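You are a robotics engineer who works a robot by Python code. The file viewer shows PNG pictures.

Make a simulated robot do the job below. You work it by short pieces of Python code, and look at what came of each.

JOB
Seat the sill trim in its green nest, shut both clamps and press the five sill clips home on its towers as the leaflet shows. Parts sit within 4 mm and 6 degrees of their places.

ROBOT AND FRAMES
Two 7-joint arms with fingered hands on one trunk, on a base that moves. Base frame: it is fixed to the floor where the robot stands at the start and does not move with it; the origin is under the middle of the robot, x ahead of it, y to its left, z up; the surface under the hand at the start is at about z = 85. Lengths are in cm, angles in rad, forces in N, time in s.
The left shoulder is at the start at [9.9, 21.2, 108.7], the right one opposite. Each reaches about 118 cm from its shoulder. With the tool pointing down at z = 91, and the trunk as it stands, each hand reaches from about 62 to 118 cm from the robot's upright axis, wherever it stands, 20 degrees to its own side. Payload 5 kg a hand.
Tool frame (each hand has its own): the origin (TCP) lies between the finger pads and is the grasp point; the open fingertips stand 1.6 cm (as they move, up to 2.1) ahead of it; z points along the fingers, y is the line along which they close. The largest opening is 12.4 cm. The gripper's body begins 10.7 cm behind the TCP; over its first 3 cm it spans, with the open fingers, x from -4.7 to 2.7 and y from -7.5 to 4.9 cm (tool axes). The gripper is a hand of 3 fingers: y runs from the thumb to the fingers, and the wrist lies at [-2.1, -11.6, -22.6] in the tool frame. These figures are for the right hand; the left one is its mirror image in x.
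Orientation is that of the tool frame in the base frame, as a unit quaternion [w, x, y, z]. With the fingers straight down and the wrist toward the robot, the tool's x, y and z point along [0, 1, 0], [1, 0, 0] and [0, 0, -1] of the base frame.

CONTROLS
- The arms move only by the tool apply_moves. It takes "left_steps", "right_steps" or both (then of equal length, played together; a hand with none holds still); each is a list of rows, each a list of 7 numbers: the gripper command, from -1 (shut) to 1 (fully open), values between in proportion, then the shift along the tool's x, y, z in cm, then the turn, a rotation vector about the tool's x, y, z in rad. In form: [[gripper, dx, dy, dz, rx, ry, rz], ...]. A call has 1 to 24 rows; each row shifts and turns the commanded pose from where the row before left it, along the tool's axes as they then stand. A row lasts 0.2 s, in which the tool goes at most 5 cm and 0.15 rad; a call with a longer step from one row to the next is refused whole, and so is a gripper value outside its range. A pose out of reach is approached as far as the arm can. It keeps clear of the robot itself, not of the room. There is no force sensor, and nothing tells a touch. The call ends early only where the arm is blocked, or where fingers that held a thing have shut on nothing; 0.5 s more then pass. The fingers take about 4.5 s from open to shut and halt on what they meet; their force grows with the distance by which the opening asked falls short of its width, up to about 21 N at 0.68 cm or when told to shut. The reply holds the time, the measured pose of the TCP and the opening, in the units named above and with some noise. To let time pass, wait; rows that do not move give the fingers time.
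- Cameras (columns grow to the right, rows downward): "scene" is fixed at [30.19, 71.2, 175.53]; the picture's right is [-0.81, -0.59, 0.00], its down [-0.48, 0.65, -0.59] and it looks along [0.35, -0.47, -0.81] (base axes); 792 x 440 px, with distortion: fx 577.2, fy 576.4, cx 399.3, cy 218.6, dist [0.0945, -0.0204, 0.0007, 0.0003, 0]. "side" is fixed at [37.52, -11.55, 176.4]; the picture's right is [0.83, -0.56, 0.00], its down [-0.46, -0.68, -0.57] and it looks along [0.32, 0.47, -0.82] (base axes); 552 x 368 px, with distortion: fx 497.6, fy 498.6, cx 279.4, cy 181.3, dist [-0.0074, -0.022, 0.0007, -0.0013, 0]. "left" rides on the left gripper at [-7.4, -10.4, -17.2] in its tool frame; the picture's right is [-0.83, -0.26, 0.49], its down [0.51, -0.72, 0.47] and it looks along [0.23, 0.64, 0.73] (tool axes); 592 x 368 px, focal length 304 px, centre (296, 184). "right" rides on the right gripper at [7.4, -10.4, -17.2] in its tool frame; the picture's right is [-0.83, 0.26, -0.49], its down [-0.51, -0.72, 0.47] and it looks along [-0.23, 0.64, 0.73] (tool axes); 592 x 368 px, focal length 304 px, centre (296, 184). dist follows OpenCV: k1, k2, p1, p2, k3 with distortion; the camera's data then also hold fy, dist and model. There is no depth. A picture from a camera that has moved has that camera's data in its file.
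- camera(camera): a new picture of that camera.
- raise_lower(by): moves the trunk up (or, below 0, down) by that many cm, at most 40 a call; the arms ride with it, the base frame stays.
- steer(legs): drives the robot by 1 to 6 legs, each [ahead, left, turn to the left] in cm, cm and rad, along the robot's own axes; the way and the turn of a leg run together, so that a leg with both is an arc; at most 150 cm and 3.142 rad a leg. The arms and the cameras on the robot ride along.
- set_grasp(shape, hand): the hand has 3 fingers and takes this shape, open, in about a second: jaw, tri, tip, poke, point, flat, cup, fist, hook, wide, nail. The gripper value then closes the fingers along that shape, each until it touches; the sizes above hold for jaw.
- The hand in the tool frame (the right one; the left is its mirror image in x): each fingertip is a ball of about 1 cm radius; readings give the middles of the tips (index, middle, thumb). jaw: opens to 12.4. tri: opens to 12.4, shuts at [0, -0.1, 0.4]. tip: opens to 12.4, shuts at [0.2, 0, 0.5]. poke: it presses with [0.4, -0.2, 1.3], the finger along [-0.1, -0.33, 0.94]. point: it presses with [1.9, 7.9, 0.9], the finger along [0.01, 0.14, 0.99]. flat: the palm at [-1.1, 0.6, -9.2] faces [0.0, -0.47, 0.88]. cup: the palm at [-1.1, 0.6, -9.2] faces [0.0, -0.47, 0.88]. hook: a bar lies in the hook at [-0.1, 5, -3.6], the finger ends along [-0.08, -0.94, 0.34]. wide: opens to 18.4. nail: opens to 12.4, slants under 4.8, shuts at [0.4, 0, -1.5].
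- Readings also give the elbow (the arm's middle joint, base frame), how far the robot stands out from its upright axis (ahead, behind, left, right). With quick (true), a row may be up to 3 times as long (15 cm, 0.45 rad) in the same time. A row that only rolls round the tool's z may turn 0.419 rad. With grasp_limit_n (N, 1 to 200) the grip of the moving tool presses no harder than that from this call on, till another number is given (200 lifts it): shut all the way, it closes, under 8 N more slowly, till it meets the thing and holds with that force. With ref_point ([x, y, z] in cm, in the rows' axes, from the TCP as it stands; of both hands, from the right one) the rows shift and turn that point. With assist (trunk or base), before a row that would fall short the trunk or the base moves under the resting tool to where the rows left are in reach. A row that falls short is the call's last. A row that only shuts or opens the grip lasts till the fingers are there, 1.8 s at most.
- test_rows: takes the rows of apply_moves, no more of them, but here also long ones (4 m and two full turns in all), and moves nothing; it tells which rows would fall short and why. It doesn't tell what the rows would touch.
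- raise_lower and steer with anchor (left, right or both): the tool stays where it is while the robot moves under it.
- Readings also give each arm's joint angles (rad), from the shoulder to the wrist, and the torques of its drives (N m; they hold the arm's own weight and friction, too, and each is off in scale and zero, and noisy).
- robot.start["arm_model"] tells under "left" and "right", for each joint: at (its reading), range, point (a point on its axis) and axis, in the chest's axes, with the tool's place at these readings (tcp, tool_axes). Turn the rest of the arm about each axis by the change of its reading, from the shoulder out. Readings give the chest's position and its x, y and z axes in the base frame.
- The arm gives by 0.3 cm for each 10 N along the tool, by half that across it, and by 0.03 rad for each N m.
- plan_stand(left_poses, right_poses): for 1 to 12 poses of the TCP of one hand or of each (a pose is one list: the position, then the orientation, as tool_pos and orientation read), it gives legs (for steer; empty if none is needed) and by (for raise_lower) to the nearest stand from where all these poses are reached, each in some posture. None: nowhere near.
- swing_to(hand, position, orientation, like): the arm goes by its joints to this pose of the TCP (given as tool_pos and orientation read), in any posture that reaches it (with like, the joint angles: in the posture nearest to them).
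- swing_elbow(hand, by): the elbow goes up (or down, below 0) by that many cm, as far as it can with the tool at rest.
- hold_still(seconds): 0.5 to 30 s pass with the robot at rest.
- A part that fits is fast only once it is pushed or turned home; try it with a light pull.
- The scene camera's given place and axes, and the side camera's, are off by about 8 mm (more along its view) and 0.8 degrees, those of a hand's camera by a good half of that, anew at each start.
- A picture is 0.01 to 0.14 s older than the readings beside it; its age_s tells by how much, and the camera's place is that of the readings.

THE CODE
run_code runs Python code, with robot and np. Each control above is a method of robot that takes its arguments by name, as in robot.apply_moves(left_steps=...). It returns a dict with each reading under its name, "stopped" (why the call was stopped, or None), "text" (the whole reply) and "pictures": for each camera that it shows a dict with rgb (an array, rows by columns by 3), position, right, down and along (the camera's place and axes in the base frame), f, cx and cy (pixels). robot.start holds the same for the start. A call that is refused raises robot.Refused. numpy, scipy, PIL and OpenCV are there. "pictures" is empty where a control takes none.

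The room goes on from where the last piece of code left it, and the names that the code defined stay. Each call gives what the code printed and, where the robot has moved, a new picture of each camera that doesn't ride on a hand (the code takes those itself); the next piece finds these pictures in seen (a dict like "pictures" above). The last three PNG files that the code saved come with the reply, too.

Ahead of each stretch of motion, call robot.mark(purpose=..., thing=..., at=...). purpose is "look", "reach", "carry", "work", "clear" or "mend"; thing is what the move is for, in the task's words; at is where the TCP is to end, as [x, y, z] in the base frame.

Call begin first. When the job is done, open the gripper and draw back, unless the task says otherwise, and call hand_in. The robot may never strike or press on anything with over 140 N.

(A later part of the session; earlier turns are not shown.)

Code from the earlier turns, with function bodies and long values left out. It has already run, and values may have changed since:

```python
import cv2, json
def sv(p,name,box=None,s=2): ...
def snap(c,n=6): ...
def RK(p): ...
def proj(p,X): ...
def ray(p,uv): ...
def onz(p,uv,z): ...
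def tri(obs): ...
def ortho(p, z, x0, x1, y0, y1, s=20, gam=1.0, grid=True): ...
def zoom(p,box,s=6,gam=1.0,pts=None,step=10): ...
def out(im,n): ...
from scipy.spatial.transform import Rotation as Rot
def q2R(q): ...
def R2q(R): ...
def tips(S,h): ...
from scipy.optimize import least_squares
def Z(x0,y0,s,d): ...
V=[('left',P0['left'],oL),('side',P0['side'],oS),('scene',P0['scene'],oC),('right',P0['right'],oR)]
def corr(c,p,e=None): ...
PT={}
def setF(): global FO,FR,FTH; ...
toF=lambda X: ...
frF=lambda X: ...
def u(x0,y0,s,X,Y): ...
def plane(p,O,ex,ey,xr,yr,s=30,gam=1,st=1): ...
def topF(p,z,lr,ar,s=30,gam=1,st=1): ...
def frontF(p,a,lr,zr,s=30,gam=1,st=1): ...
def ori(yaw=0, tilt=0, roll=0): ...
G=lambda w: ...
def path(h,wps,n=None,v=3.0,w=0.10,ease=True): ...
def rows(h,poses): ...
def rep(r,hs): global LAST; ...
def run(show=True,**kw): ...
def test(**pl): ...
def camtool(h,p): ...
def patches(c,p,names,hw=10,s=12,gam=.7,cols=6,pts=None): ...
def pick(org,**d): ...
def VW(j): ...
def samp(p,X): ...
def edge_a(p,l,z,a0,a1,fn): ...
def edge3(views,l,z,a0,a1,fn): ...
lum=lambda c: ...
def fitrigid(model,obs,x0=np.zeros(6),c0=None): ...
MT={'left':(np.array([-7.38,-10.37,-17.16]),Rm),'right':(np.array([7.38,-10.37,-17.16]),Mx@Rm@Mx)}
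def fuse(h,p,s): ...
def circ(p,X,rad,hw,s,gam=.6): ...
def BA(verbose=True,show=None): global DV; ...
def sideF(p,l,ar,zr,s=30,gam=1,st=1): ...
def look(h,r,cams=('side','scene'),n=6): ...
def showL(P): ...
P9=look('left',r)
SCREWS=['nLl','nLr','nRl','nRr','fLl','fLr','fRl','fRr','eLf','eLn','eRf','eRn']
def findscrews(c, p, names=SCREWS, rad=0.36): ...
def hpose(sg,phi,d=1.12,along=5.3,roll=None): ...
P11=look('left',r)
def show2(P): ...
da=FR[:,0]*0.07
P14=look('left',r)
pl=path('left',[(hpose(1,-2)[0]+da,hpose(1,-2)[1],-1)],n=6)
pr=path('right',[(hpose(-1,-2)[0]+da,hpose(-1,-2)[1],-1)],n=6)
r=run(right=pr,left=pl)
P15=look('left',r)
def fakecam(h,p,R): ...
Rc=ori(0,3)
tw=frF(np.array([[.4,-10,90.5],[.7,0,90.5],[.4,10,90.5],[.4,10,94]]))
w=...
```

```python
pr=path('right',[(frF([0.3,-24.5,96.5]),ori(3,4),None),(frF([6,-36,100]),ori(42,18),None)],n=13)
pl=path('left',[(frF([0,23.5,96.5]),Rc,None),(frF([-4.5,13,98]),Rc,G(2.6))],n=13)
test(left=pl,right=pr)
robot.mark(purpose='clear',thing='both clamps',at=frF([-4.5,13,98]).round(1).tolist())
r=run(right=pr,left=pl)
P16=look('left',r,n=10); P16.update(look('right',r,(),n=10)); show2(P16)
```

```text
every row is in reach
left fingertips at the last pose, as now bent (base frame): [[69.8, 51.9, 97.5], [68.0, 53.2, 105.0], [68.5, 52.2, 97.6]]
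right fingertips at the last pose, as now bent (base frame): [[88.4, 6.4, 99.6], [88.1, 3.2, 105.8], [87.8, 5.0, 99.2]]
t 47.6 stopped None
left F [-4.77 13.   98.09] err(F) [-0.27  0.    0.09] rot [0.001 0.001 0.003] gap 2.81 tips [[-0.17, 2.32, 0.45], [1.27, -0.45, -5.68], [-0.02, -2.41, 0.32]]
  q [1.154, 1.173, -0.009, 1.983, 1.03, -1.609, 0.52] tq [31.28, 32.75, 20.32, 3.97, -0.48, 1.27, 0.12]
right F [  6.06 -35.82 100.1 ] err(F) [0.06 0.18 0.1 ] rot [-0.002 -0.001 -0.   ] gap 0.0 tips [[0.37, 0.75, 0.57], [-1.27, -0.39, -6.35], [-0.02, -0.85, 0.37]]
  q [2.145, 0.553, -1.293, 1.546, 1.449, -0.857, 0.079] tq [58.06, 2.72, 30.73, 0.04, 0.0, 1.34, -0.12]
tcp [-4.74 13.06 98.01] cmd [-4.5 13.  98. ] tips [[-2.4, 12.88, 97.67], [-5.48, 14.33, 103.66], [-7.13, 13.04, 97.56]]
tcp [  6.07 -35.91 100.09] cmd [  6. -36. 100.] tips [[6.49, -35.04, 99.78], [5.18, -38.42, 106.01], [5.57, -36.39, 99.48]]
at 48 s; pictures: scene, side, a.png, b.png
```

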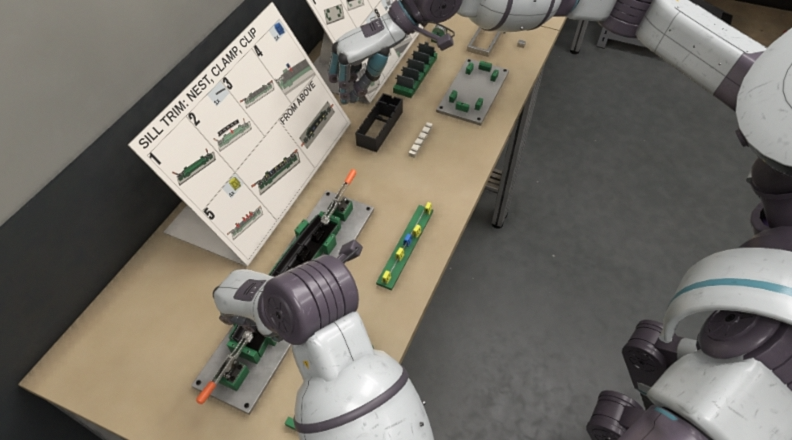

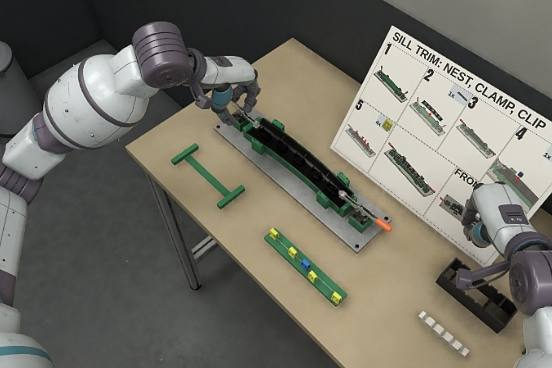

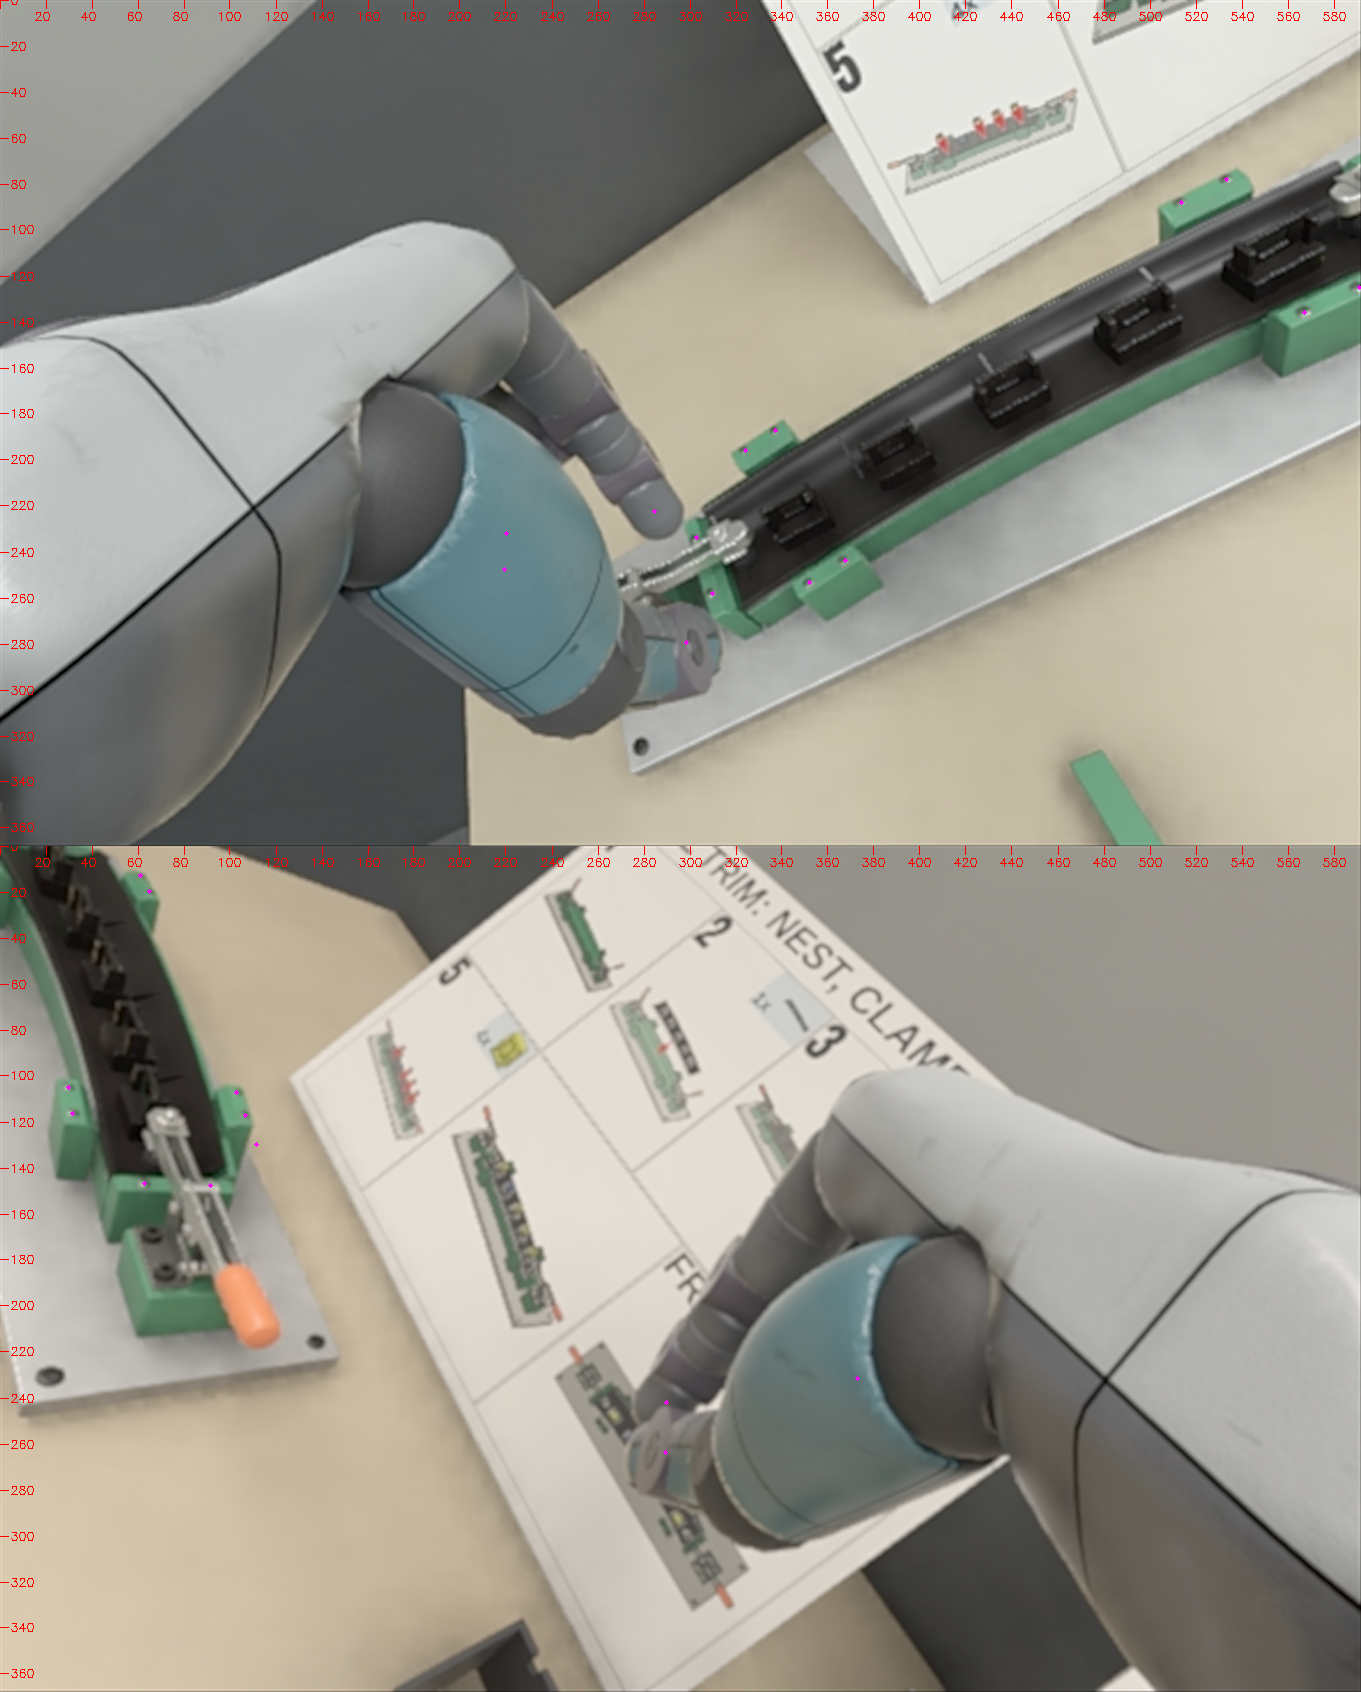

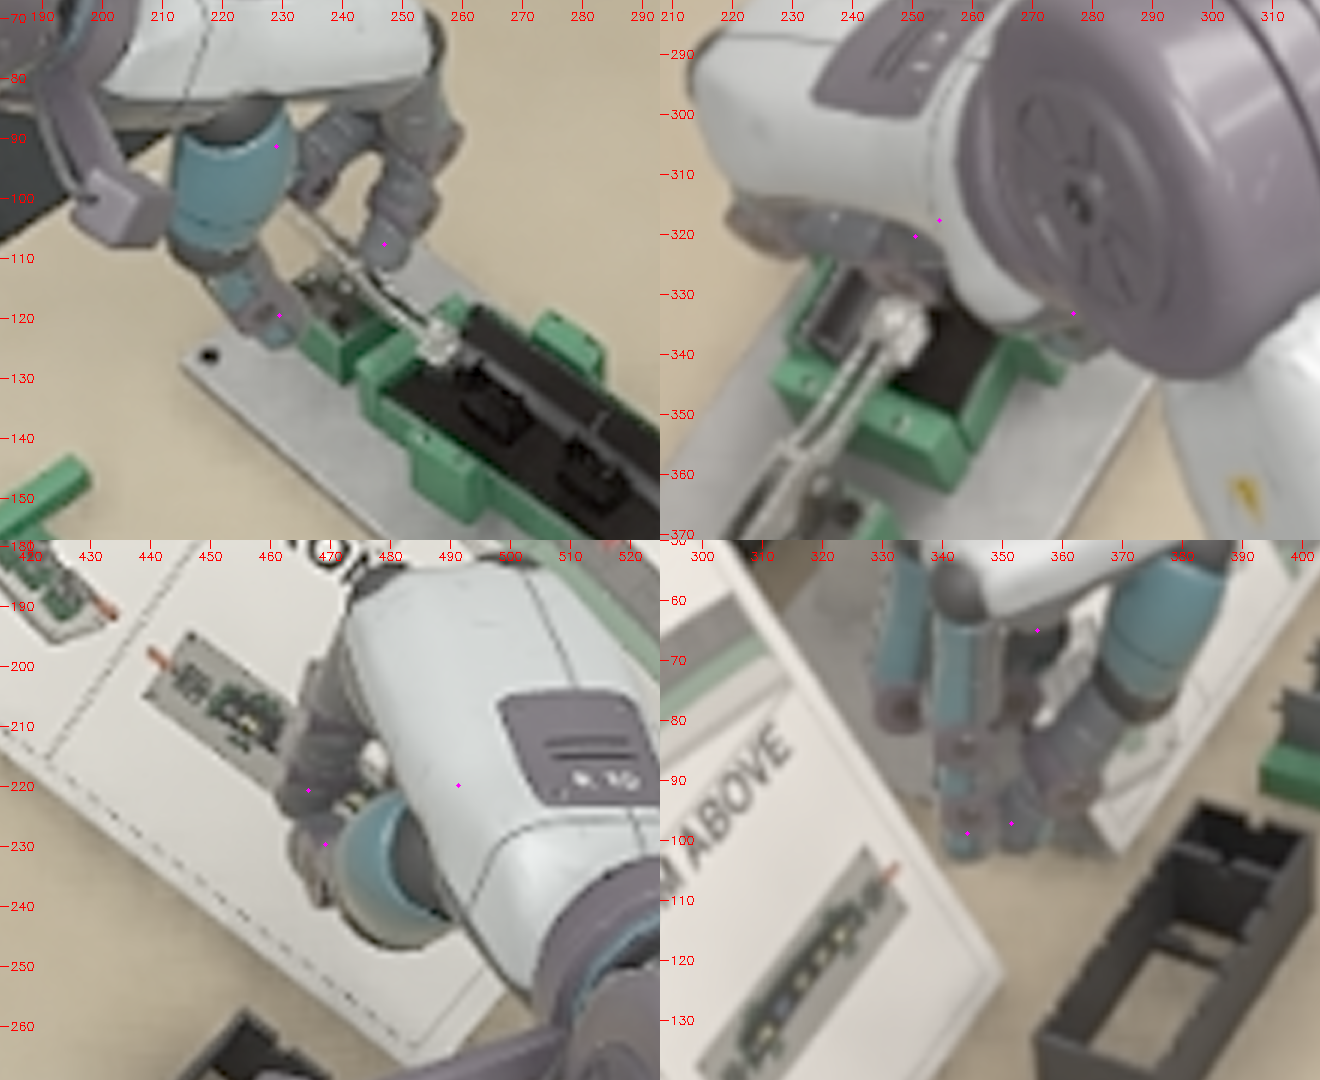

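```python
for h in ['left','right']:
    o=findscrews(h,P16[h]); V.append((h,P16[h],o)); print(len(V)-1,h,list(o))
def findbolts(c,p,names=('bFL','bFR','bNL','bNR')):
    q=corr(c,p); o={}; g=np.arange(-.7,.701,.025); xx,yy=np.meshgrid(g,g); rr=np.hypot(xx,yy)
    for n in names:
        v=lum(samp(q,PT[n]+np.c_[xx.ravel(),yy.ravel(),0*xx.ravel()])).reshape(xx.shape); ref=np.median(v[(rr>.55)&(rr<.7)])
        w=np.clip((ref*.85-v)/(ref*.35),0,1)*(rr<.68)
        if w.sum()>100: o[n]=np.r_[proj(q,PT[n]+[(w*xx).sum()/w.sum(),(w*yy).sum()/w.sum(),0])[0],.5]
    return o
V[-2][2].update(findbolts('left',P16['left'],['bNL'])); V[-1][2].update(findbolts('right',P16['right'],['bNR','bFR']))
V[-1][2].pop('eRf',None); V[-2][2].pop('eLf',None)
V[10][2].update(findbolts('left',P11['left'],['bNL'])); V[11][2].update(findbolts('right',P11['right'],['bNR']))
V[12][2].update(findbolts('left',P14['left'],['bNL','bFL'])); V[13][2].update(findbolts('right',P14['right'],['bNR','bFR']))
V[1][2].update(findbolts('side',P16['side'],['bNR','bFR'])); V[1][2].update(findbolts('side',P14['side'],['bFL'])); V[2][2].update(findbolts('scene',P16['scene'],['bFR']))
BA(show=SCREWS+['bFL','bFR','bNL','bNR','tFL','tNR'])
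im,o1=patches('right',P16['right'],['fLl','fLr','fRl','fRr','nRl','nRr','eRn','bNR','bFR','lBL'],cols=5); out(im,'c.png')
out(np.vstack([np.hstack([topF(VW(j),z,(12,3),(2.5,-2),78,.4,.5) for j in (12,14)]) for z in (89.2,90.2)]+[np.hstack([topF(VW(j),z,(-3,-12),(2.5,-2),78,.4,.5) for j in (13,14)]) for z in (89.2,90.2)]),'a.png')
out(np.vstack([zoom(P14['left'],(445,100,585,205),10,.4),zoom(P9['left'],(325,150,465,245),10,.4)]),'b.png')
```

```text
14 left ['nLr', 'nRl']
15 right []
0 left rms 0.24 dv [-0.0019  0.     -0.0004] [-0.01  0.04 -0.  ] []
1 side rms 0.27 dv [ 0. -0. -0.] [-0. -0. -0.] [('fRr', [-0.4, -1.1])]
2 scene rms 0.20 dv [-0.  0.  0.] [ 0.  0. -0.] []
3 right rms 0.18 dv [-0.      0.0002 -0.0003] [0.   0.   0.01] []
4 left rms 0.14 dv [0.0008 0.0012 0.0004] [ 0.03 -0.02 -0.01] []
5 left rms 0.25 dv [ 0.0008 -0.0008 -0.0001] [-0.03 -0.03 -0.01] []
6 left rms 0.14 dv [-0.0002 -0.0007 -0.0001] [-0.02  0.01  0.01] []
7 left rms 0.22 dv [-0.0006  0.0004  0.0006] [0.03 0.05 0.01] []
8 left rms 0.15 dv [-0.0002  0.0002 -0.0001] [ 0.    0.   -0.02] []
9 left rms 0.12 dv [ 0.0007 -0.0007 -0.0003] [-0.02 -0.03  0.02] []
10 left rms 0.12 dv [-0.0005  0.0002  0.0002] [ 0.01  0.02 -0.01] []
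11 right rms 0.13 dv [-0.0002  0.0003 -0.    ] [ 0.02  0.   -0.01] []
12 left rms 0.11 dv [ 0.0009  0.0002 -0.0003] [ 0.   -0.04 -0.  ] []
13 right rms 0.15 dv [ 0.0005 -0.0001  0.0001] [-0.01 -0.02  0.01] []
14 left rms 0.13 dv [-0.0001  0.0004 -0.0001] [0.02 0.   0.01] []
15 right rms 0.05 dv [-0.0003 -0.0001 -0.0002] [-0.    0.01 -0.  ] []
kn side [ 0.4 -0.4]; kn side [-0.3 -1.1]; kn scene [-0.5 -0.6]; kn scene [-0.4 -0. ]; kn left [0.9 0.6]; kn left [0.4 0.1]; kn right [-1.3 -0.7]; kn right [0.6 0.7]; kn left [-0.3  1.2]; kn left [ 0.1 -0.7]; kn side [-0.6 -0.2]; kn side [ 0.1 -0.3]; kn side [-0.  -0.6]; kn scene [-0.2 -0.1]; kn left [-0.3  0.3]; kn left [ 0.4 -0.3]; kn side [0.2 0.6]; kn side [0.2 0.7]; kn side [ 0.3 -0.4]; kn scene [ 0.  -0.1]; kn left [-0.5 -1.9]; kn left [-0.3  0.8]; kn side [ 0.7 -0.4]; kn side [-0.1  0.6]; kn side [-0.3  0. ]; kn scene [0.3 0.1]; 
F [75.85450683 40.07429931  0.        ] 10.535895153459226
scene [0.57 0.62 1.08] [ 0.1  -0.42 -2.87] sd [0.19 0.18 0.13] [0.34 0.36 0.17]
side [-0.65 -0.19 -0.4 ] [-0.39 -0.38  0.63] sd [0.21 0.21 0.12] [0.39 0.38 0.21]
left [-0.01  0.23 -0.23] [ 0.15 -0.14 -0.76] sd [0.12 0.1  0.08] [0.06 0.06 0.08]
right [-0.09  0.33 -0.71] [ 0.31 -0.28  0.12] sd [0.17 0.18 0.15] [0.11 0.1  0.11]
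nLl [-2.91 10.73 89.27] [0.05 0.04 0.07]
nLr [-2.74  9.05 89.27] [0.05 0.04 0.06]
nRl [-2.43 -9.11 89.27] [0.06 0.05 0.07]
nRr [ -2.55 -10.79  89.27] [0.06 0.05 0.07]
fLl [ 3.99 10.89 90.26] [0.06 0.05 0.07]
fLr [ 4.09  9.2  90.26] [0.06 0.05 0.07]
fRl [ 3.73 -9.27 90.26] [0.07 0.05 0.07]
fRr [  3.61 -10.95  90.23] [0.07 0.05 0.07]
eLf [ 1.74 14.86 89.27] [0.07 0.05 0.08]
eLn [-1.23 14.88 89.28] [0.05 0.05 0.07]
eRf [  1.39 -14.88  89.29] [0.07 0.06 0.07]
eRn [ -0.97 -14.9   89.28] [0.07 0.05 0.07]
bFL [ 4.59 21.59 86.04] [0.07 0.06 0.08]
bFR [  4.59 -21.6   86.04] [0.08 0.07 0.08]
bNL [-4.59 21.6  86.03] [0.06 0.05 0.08]
bNR [ -4.59 -21.6   86.04] [0.07 0.07 0.08]
tFL [-13.47  -7.01  85.71] [0.1  0.07 0.12]
tNR [-16.56 -26.97  85.7 ] [0.12 0.12 0.13]
at 48 s; pictures: c.png, a.png, b.png
```

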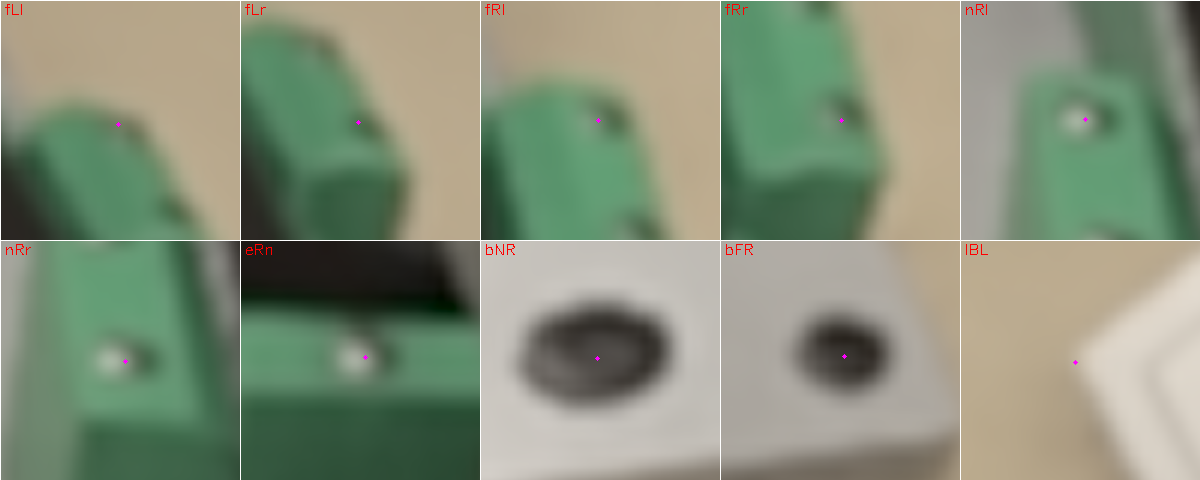

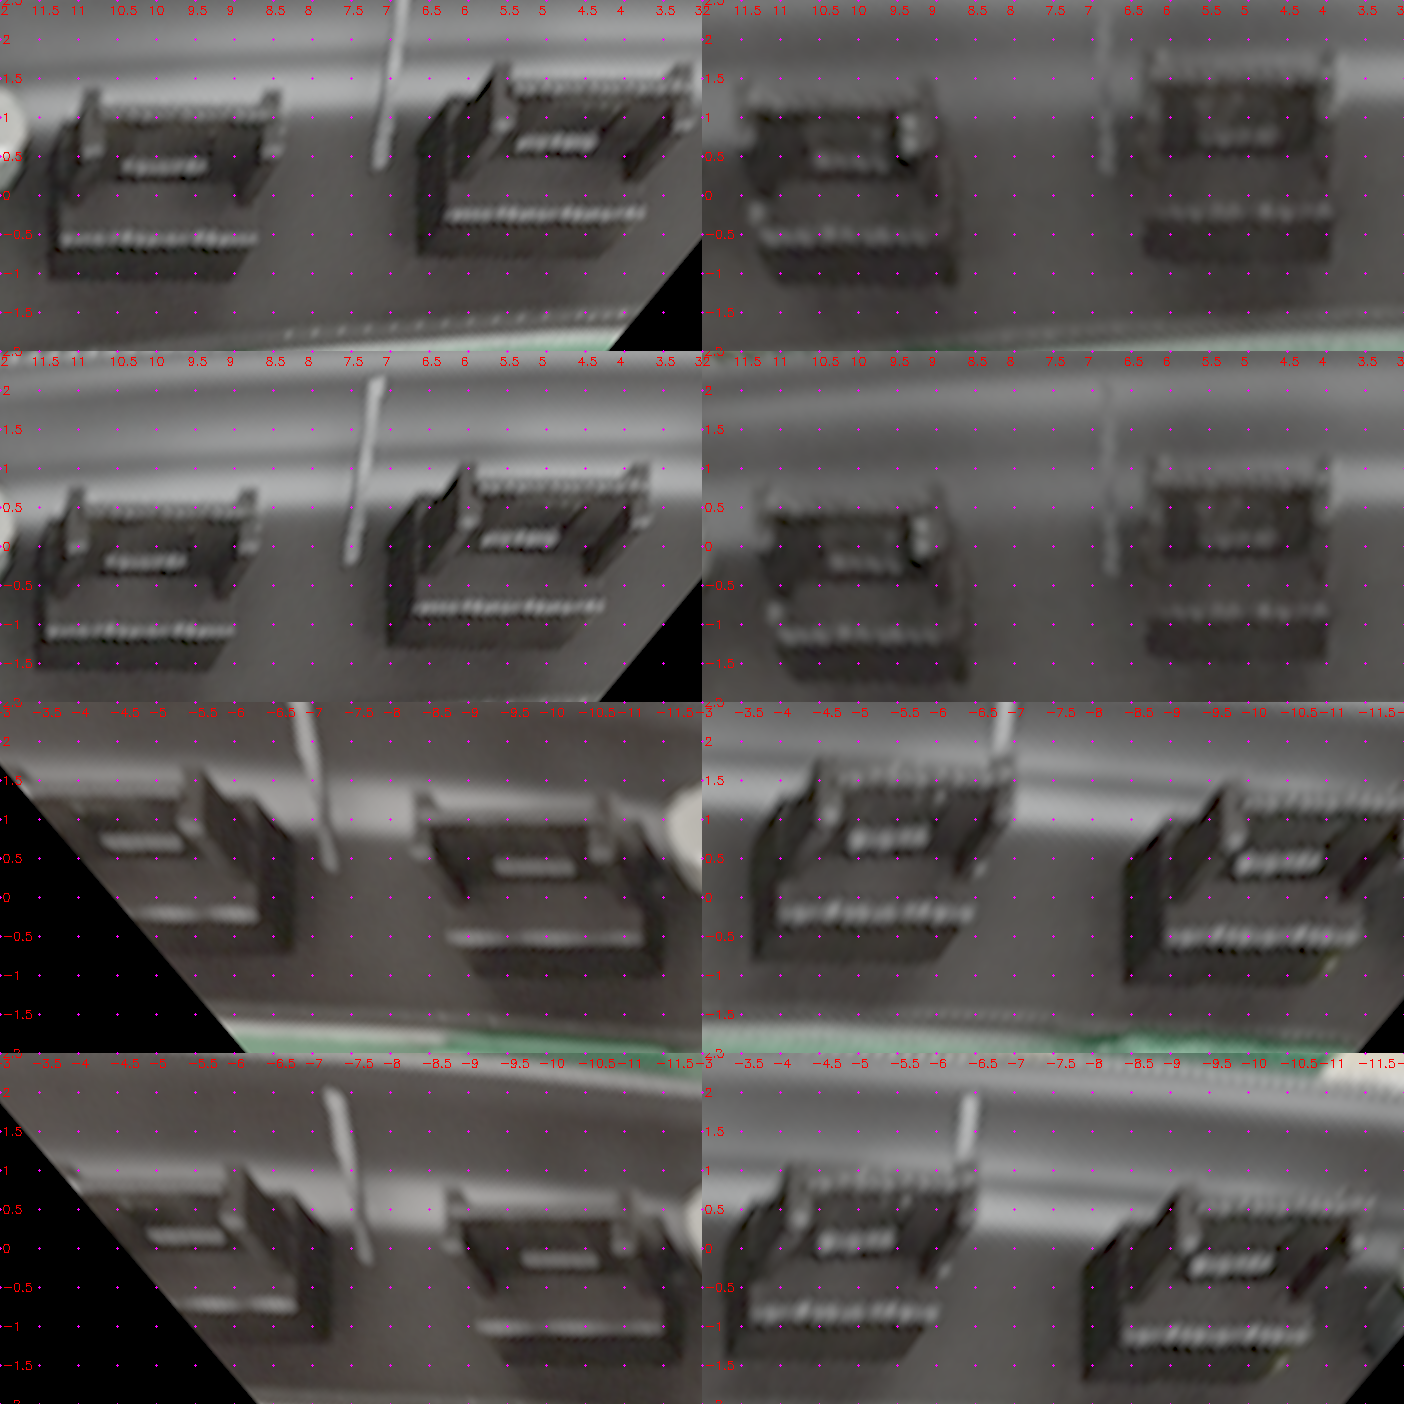

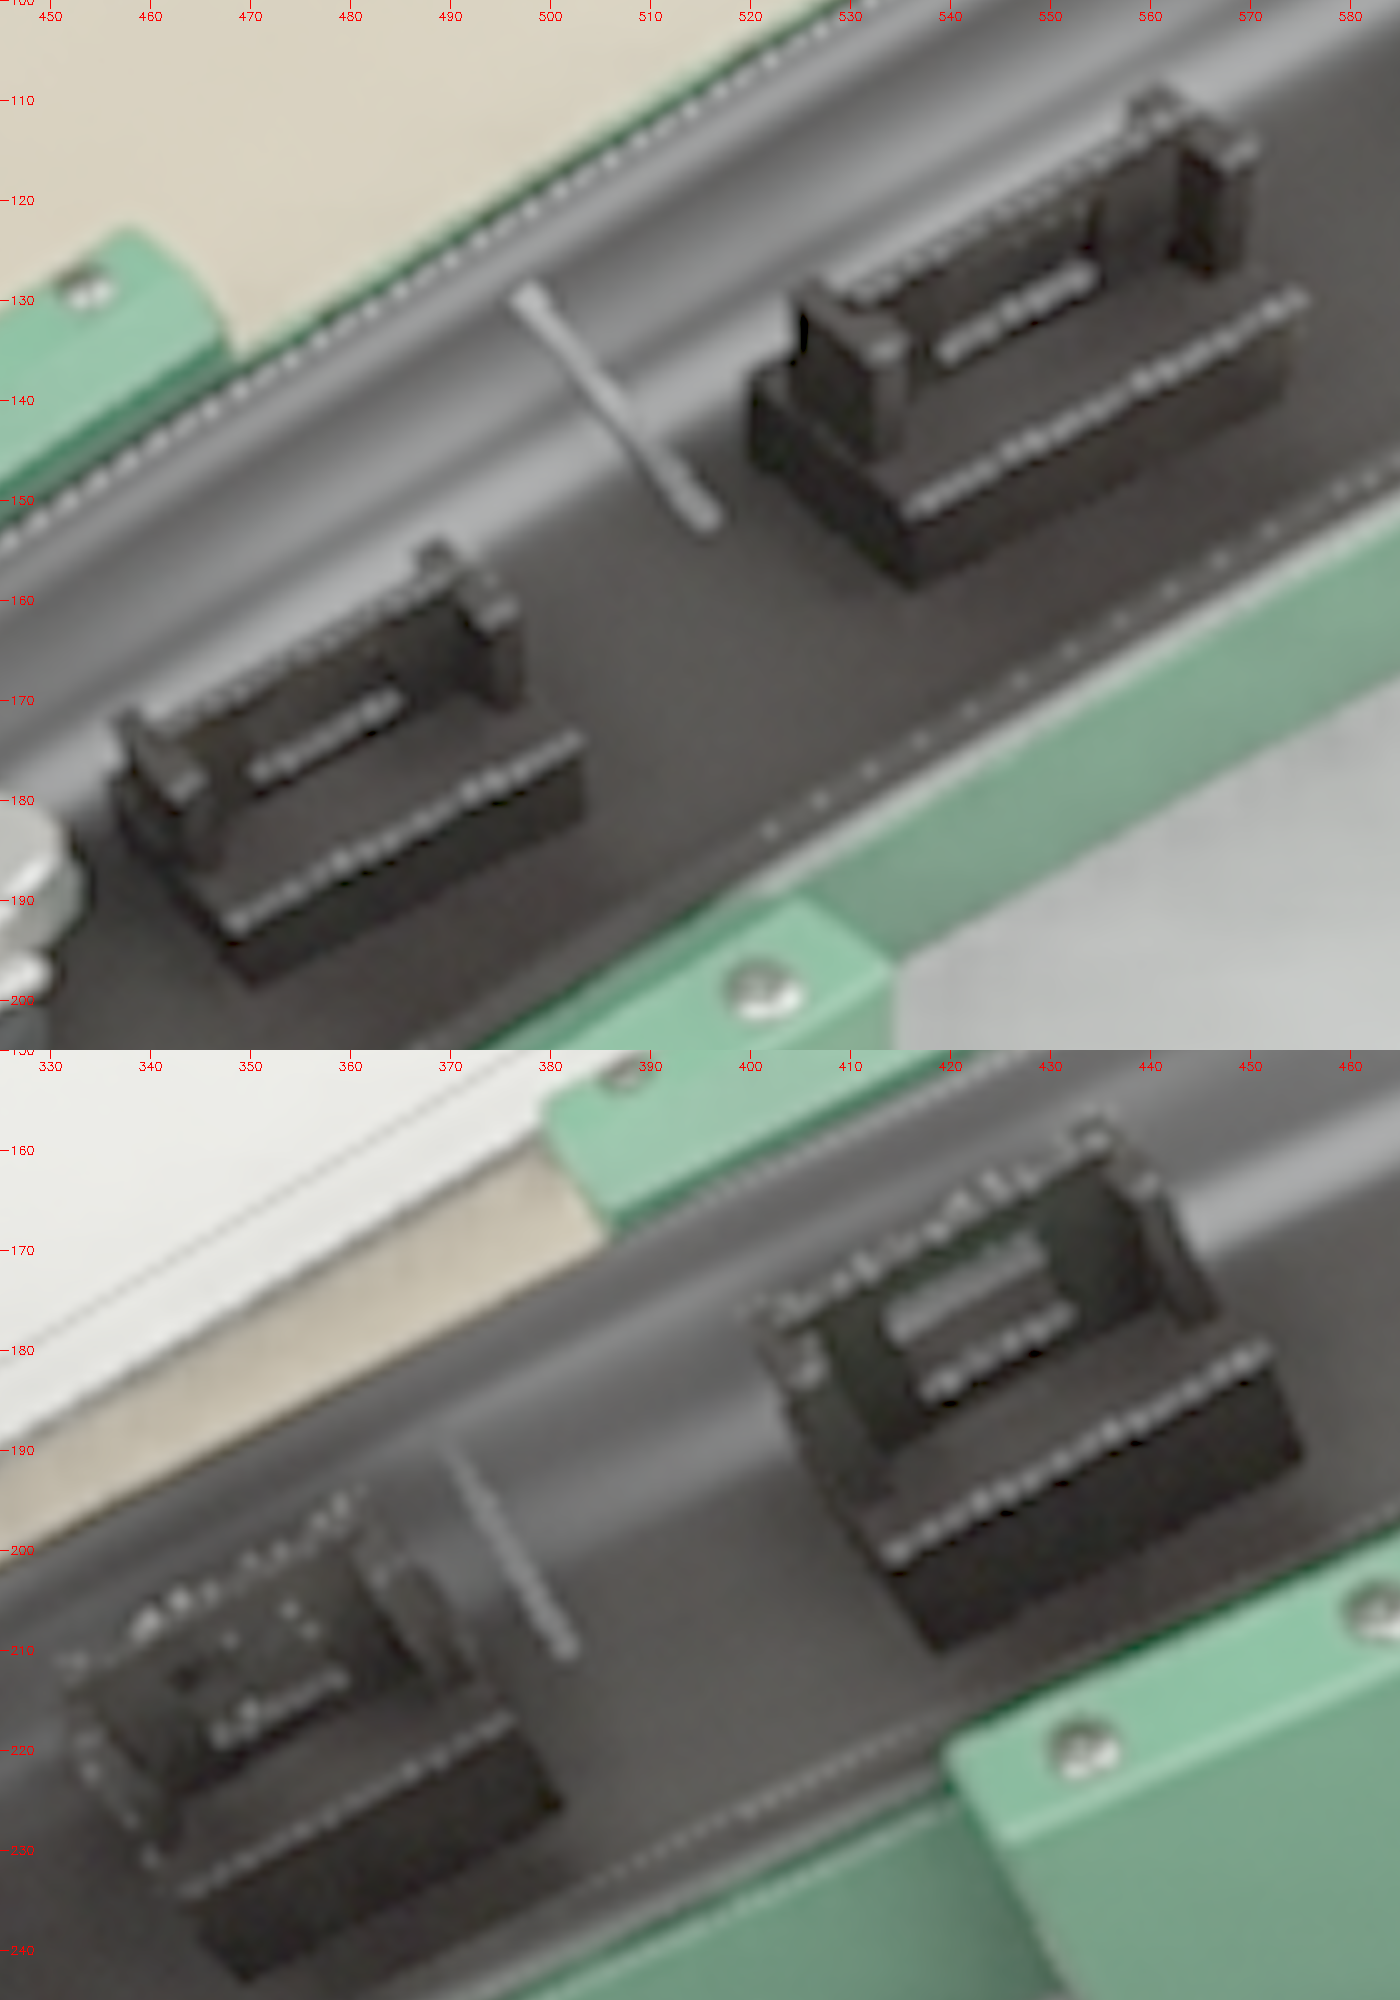

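```python
V[15][2].update(pick(o1,fLl=(123,126,.6),fLr=(362,124,.6),fRl=(601,117),fRr=(842,115),nRl=(1087,119),nRr=(126,360),eRn=(367,356),lBL=(1072,359,.8)))
robot.mark(purpose='reach',thing='blue sill clip',at=frF([-15.15,-17.35,87.5]).round(1).tolist())
r=run(left=path('left',[(frF([-14.3,-11.5,94.5]),Rc,None)],v=3))
P17=look('left',r,n=10); showL(P17)
out(zoom(P17['left'],(260,140,560,330),4.8,.8),'c.png')
```

```text
t 50.5 stopped None
left F [-14.72 -11.52  94.55] err(F) [-0.42 -0.02  0.05] rot [0.001 0.001 0.003] gap 2.81 tips [[-0.17, 2.32, 0.45], [1.27, -0.45, -5.68], [-0.02, -2.41, 0.32]]
  q [1.578, 1.021, -0.632, 2.361, 0.908, -1.829, 1.114] tq [35.12, 14.54, 19.32, 1.18, -1.57, 0.66, 0.03]
tcp [-14.72 -11.49  94.47] cmd [-14.3 -11.5  94.5] tips [[-12.38, -11.66, 94.14], [-15.45, -10.22, 100.12], [-17.11, -11.5, 94.03]]
at 50 s; pictures: scene, side, a.png, b.png, c.png
```

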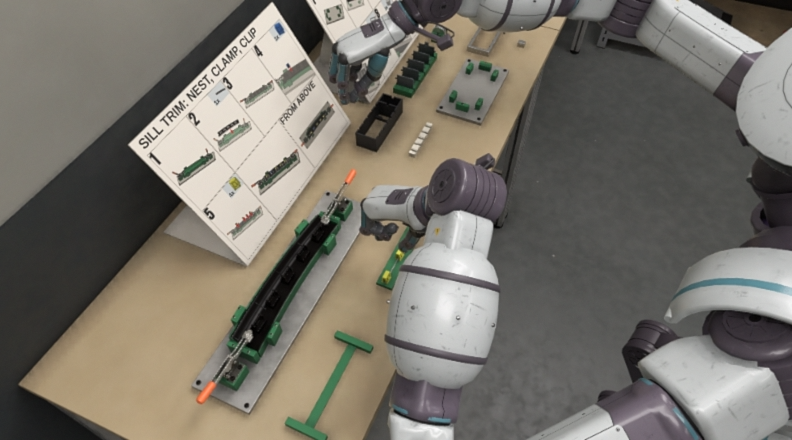

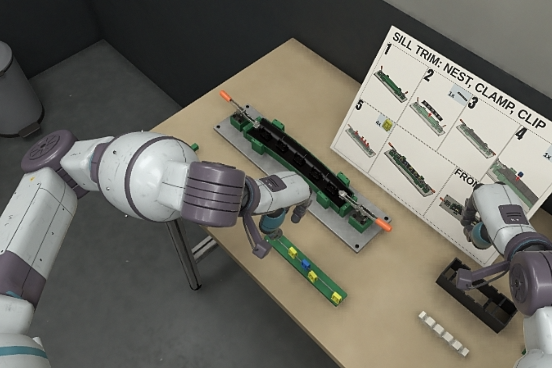

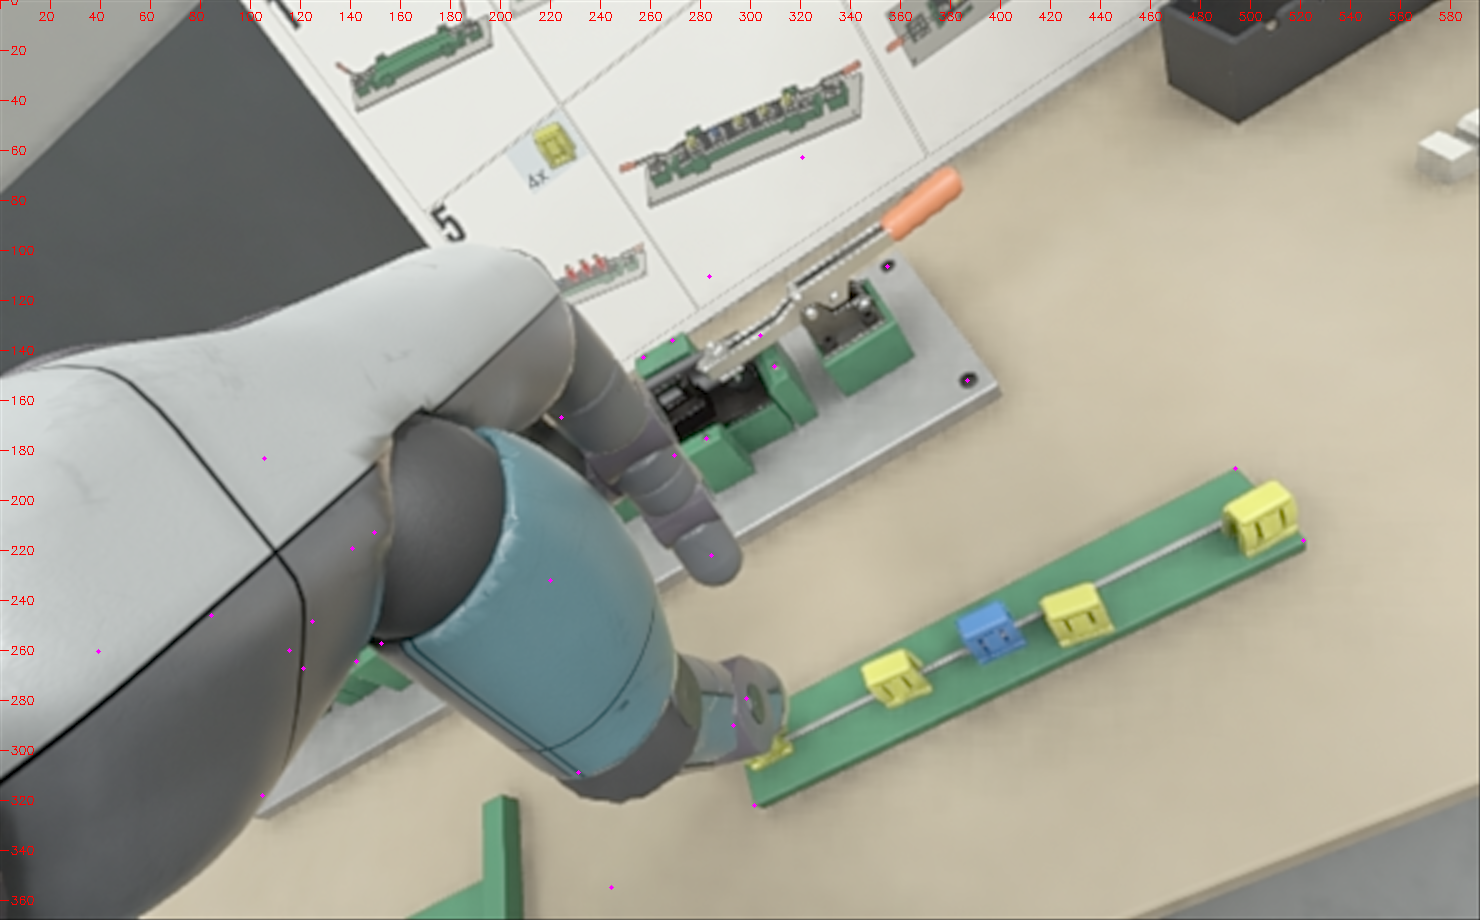

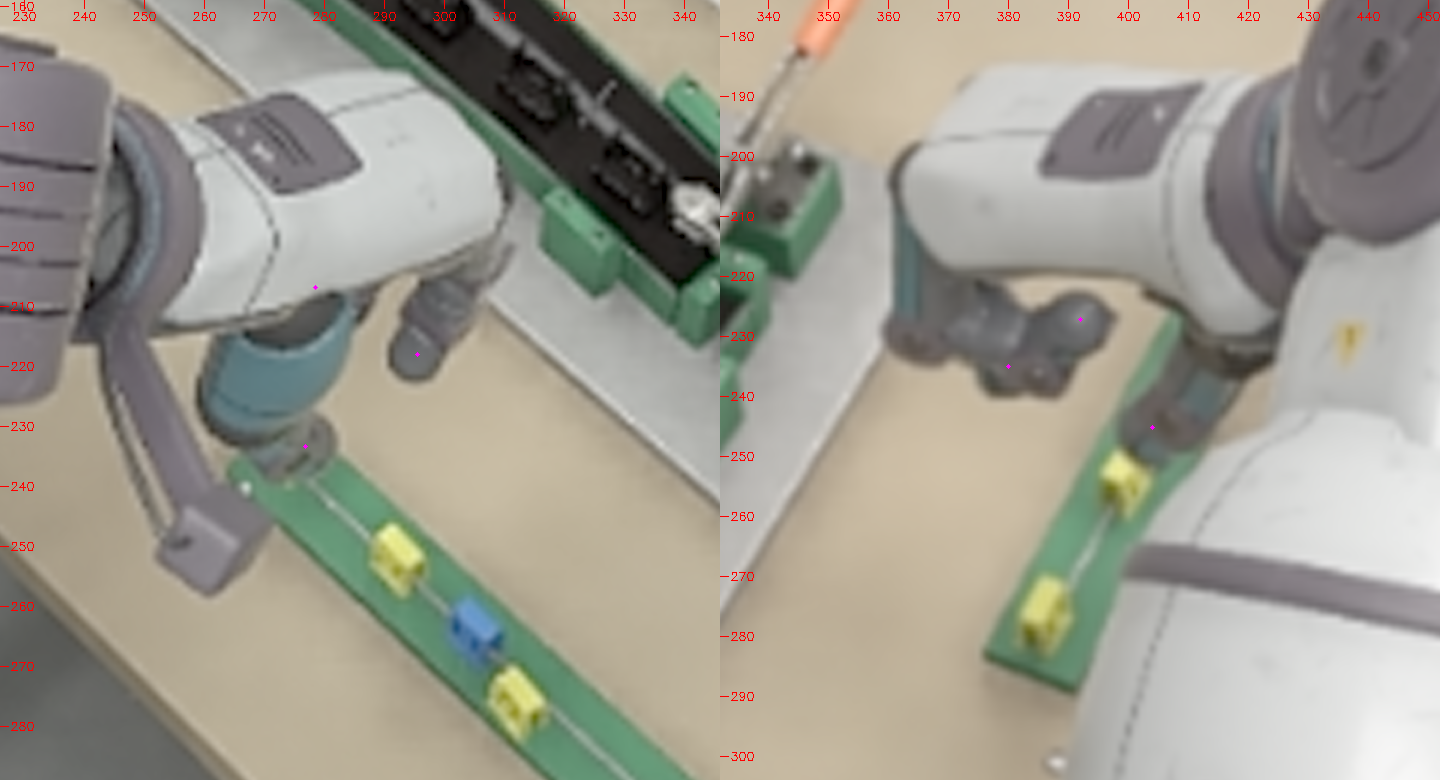

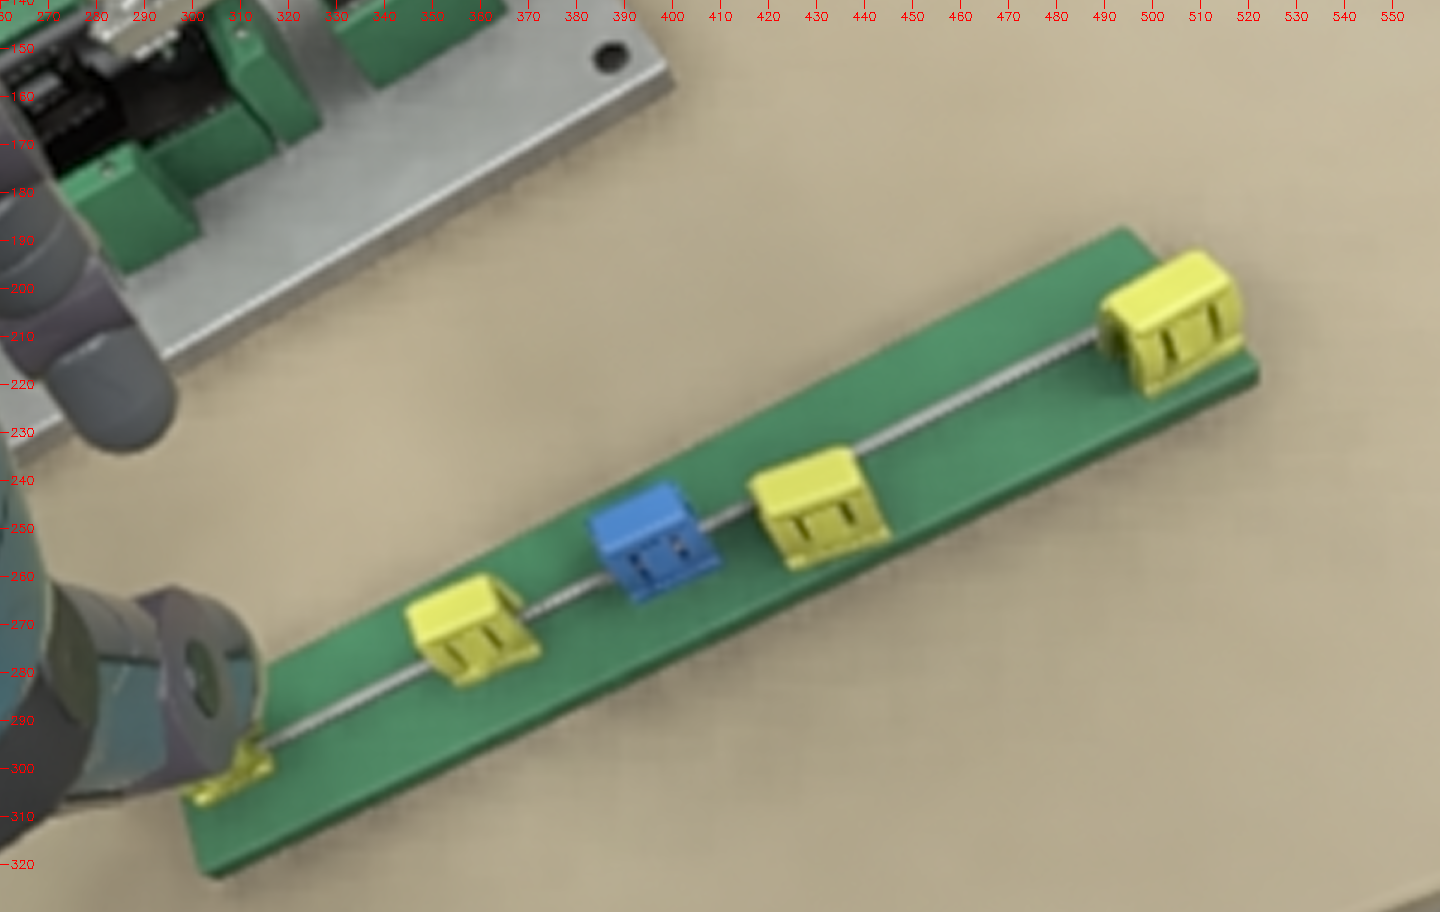

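```python
o=findscrews('left',P17['left'],['nRr','eRn','fRr']); o.update(findbolts('left',P17['left'],['bNR','bFR'])); o.update(Z(260,140,4.8,dict(tFR=(1123,224,.6),tNR=(1261,367,.8),tNL=(203,873,.8))))
V.append(('left',P17['left'],o)); BA(False); print(list(o),np.round(DV[-1],3),[np.round(toF(PT[k]),2) for k in ['tFL','tFR','tNL','tNR']])
def clipverts(sh):
    L,H,wt,wb,wf,hs=sh
    prof=[(wf,0),(wf,.1),(wb,.3),(wb,H-hs),(wt,H)]; prof=prof+[(-a,b) for a,b in prof[::-1]]
    return np.array([(a,s*L/2,b) for s in (1,-1) for a,b in prof])
def clipR(x): return Rot.from_euler('zyx',x[3:6],degrees=True).as_matrix()
def clipX(x,sh): return frF(clipverts(sh)@clipR(x).T+x[:3])
def cmask(v,col):
    if col=='b': return (v[...,2]-v[...,1]*.7-v[...,0]*.3)/(v[...,2]+15)-0.13
    return np.minimum((v[...,0]*.5+v[...,1]*.5-v[...,2])/(v[...,1]+15)-0.33,(v[...,0]-v[...,1]*.80)/(v[...,1]+15))
def contour(p,X,col,mg=4,s=6):
    uv=proj(p,X); x0,y0=np.floor(uv.min(0)-mg); x1,y1=np.ceil(uv.max(0)+mg)
    uu,vv=np.meshgrid(x0+np.arange((x1-x0)*s)/s,y0+np.arange((y1-y0)*s)/s)
    im=cv2.remap(p['f32'],uu.astype(np.float32),vv.astype(np.float32),cv2.INTER_CUBIC)
    m=(cmask(im,col)>0).astype(np.uint8); cs,_=cv2.findContours(m,cv2.RETR_EXTERNAL,cv2.CHAIN_APPROX_NONE)
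    c=max(cs,key=cv2.contourArea)[:,0,:]/s+[x0,y0]; return c[::max(1,len(c)//60)]
def hulld(uv,pts):
    hq=uv[cv2.convexHull(uv.astype(np.float32),returnPoints=False).ravel()]; e=np.roll(hq,-1,0)-hq; n=np.c_[e[:,1],-e[:,0]]; n/=np.linalg.norm(n,axis=1)[:,None]+1e-12
    n*=np.sign(((hq-hq.mean(0))*n).sum(1))[:,None]
    return ((pts[:,None,:]-hq[None])*n[None]).sum(-1).max(1)
def wire(p,Xs,s=10,hw=None,gam=.8,extra=None,size=280,ctr=None):
    uvs=[proj(p,X) for X in Xs]; c=uvs[0].mean(0) if ctr is None else proj(p,ctr)[0]; hw=hw or np.ptp(uvs[0],axis=0).max()*.8; s=size/(2*hw)
    im=zoom(p,(c[0]-hw,c[1]-hw,c[0]+hw+.01,c[1]+hw+.01),s,gam,extra,10000)[:size,:size].copy()
    for uv in uvs:
        q=((uv-c+hw)*s*8).astype(np.int32); n=len(q)//2
        for a in (q[:n],q[n:]): cv2.polylines(im,[a],True,(255,0,0),1,cv2.LINE_AA,3)
        for i in (0,n//2-1,n//2,n-1): cv2.line(im,tuple(q[i].tolist()),tuple(q[i+n].tolist()),(255,0,0),1,cv2.LINE_AA,3)
    return im
CL={'y1':[-14.95,-8.2,85.7,0,0,0],'y2':[-15.05,-13.9,85.7,-2,0,0],'b':[-15.15,-17.35,85.7,-1.5,0,0],'y3':[-15.85,-20.1,85.7,-7,0,0],'y4':[-15.7,-26.15,85.7,4,0,0]}
CL={k:np.array(v,float) for k,v in CL.items()}
SH=np.array([1.6,2.0,.35,.55,.62,.25])
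vs=[VW(16),VW(3),corr('side',P16['side']),corr('scene',P16['scene'])]
data=[(k,p,contour(p,clipX(CL[k],SH),k[0]),i) for k in CL for i,p in enumerate(vs) if not(k=='y1' and i<2)]
def unpack(x): return {k:np.r_[x[3*i:3*i+2],x[15],x[3*i+2],0,0] for i,k in enumerate(CL)},x[16:22],x[22:26]
def f(x):
    cl,sh,off=unpack(x)
    return np.concatenate([hulld(proj(p,clipX(cl[k],sh)),c)-off[i] for k,p,c,i in data]+[off*2,[(sh[5]-.25)*20]])
s=least_squares(f,np.r_[np.concatenate([v[[0,1,3]] for v in CL.values()]),85.7,SH,np.zeros(4)],loss='soft_l1',f_scale=.4)
CL,SH,off=unpack(s.x); print(np.round(SH,2),np.round(off,2),np.std(s.fun))
for k in CL: print(k,np.round(CL[k],2))
out(np.vstack([np.hstack([wire(p,[clipX(CL[k],SH)]) for k in CL]) for p in vs]),'a.png')
```

```text
['bNR', 'bFR', 'tFR', 'tNR', 'tNL'] [-0.    -0.     0.    -0.014  0.002  0.004] [array([-13.47,  -7.01,  85.7 ]), array([-13.45, -26.98,  85.7 ]), array([-16.59,  -7.09,  85.69]), array([-16.61, -26.99,  85.69])]
[1.2  1.56 0.16 0.34 0.41 0.28] [3.09 2.42 1.12 1.07] 0.5223873226743867
y1 [-14.95  -8.24  86.16  -2.58   0.     0.  ]
y2 [-15.14 -13.92  86.16  -1.91   0.     0.  ]
b [-15.19 -17.46  86.16  -1.3    0.     0.  ]
y3 [-15.95 -20.11  86.16  -9.3    0.     0.  ]
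y4 [-15.78 -26.21  86.16   3.58   0.     0.  ]
at 50 s; pictures: a.png
```

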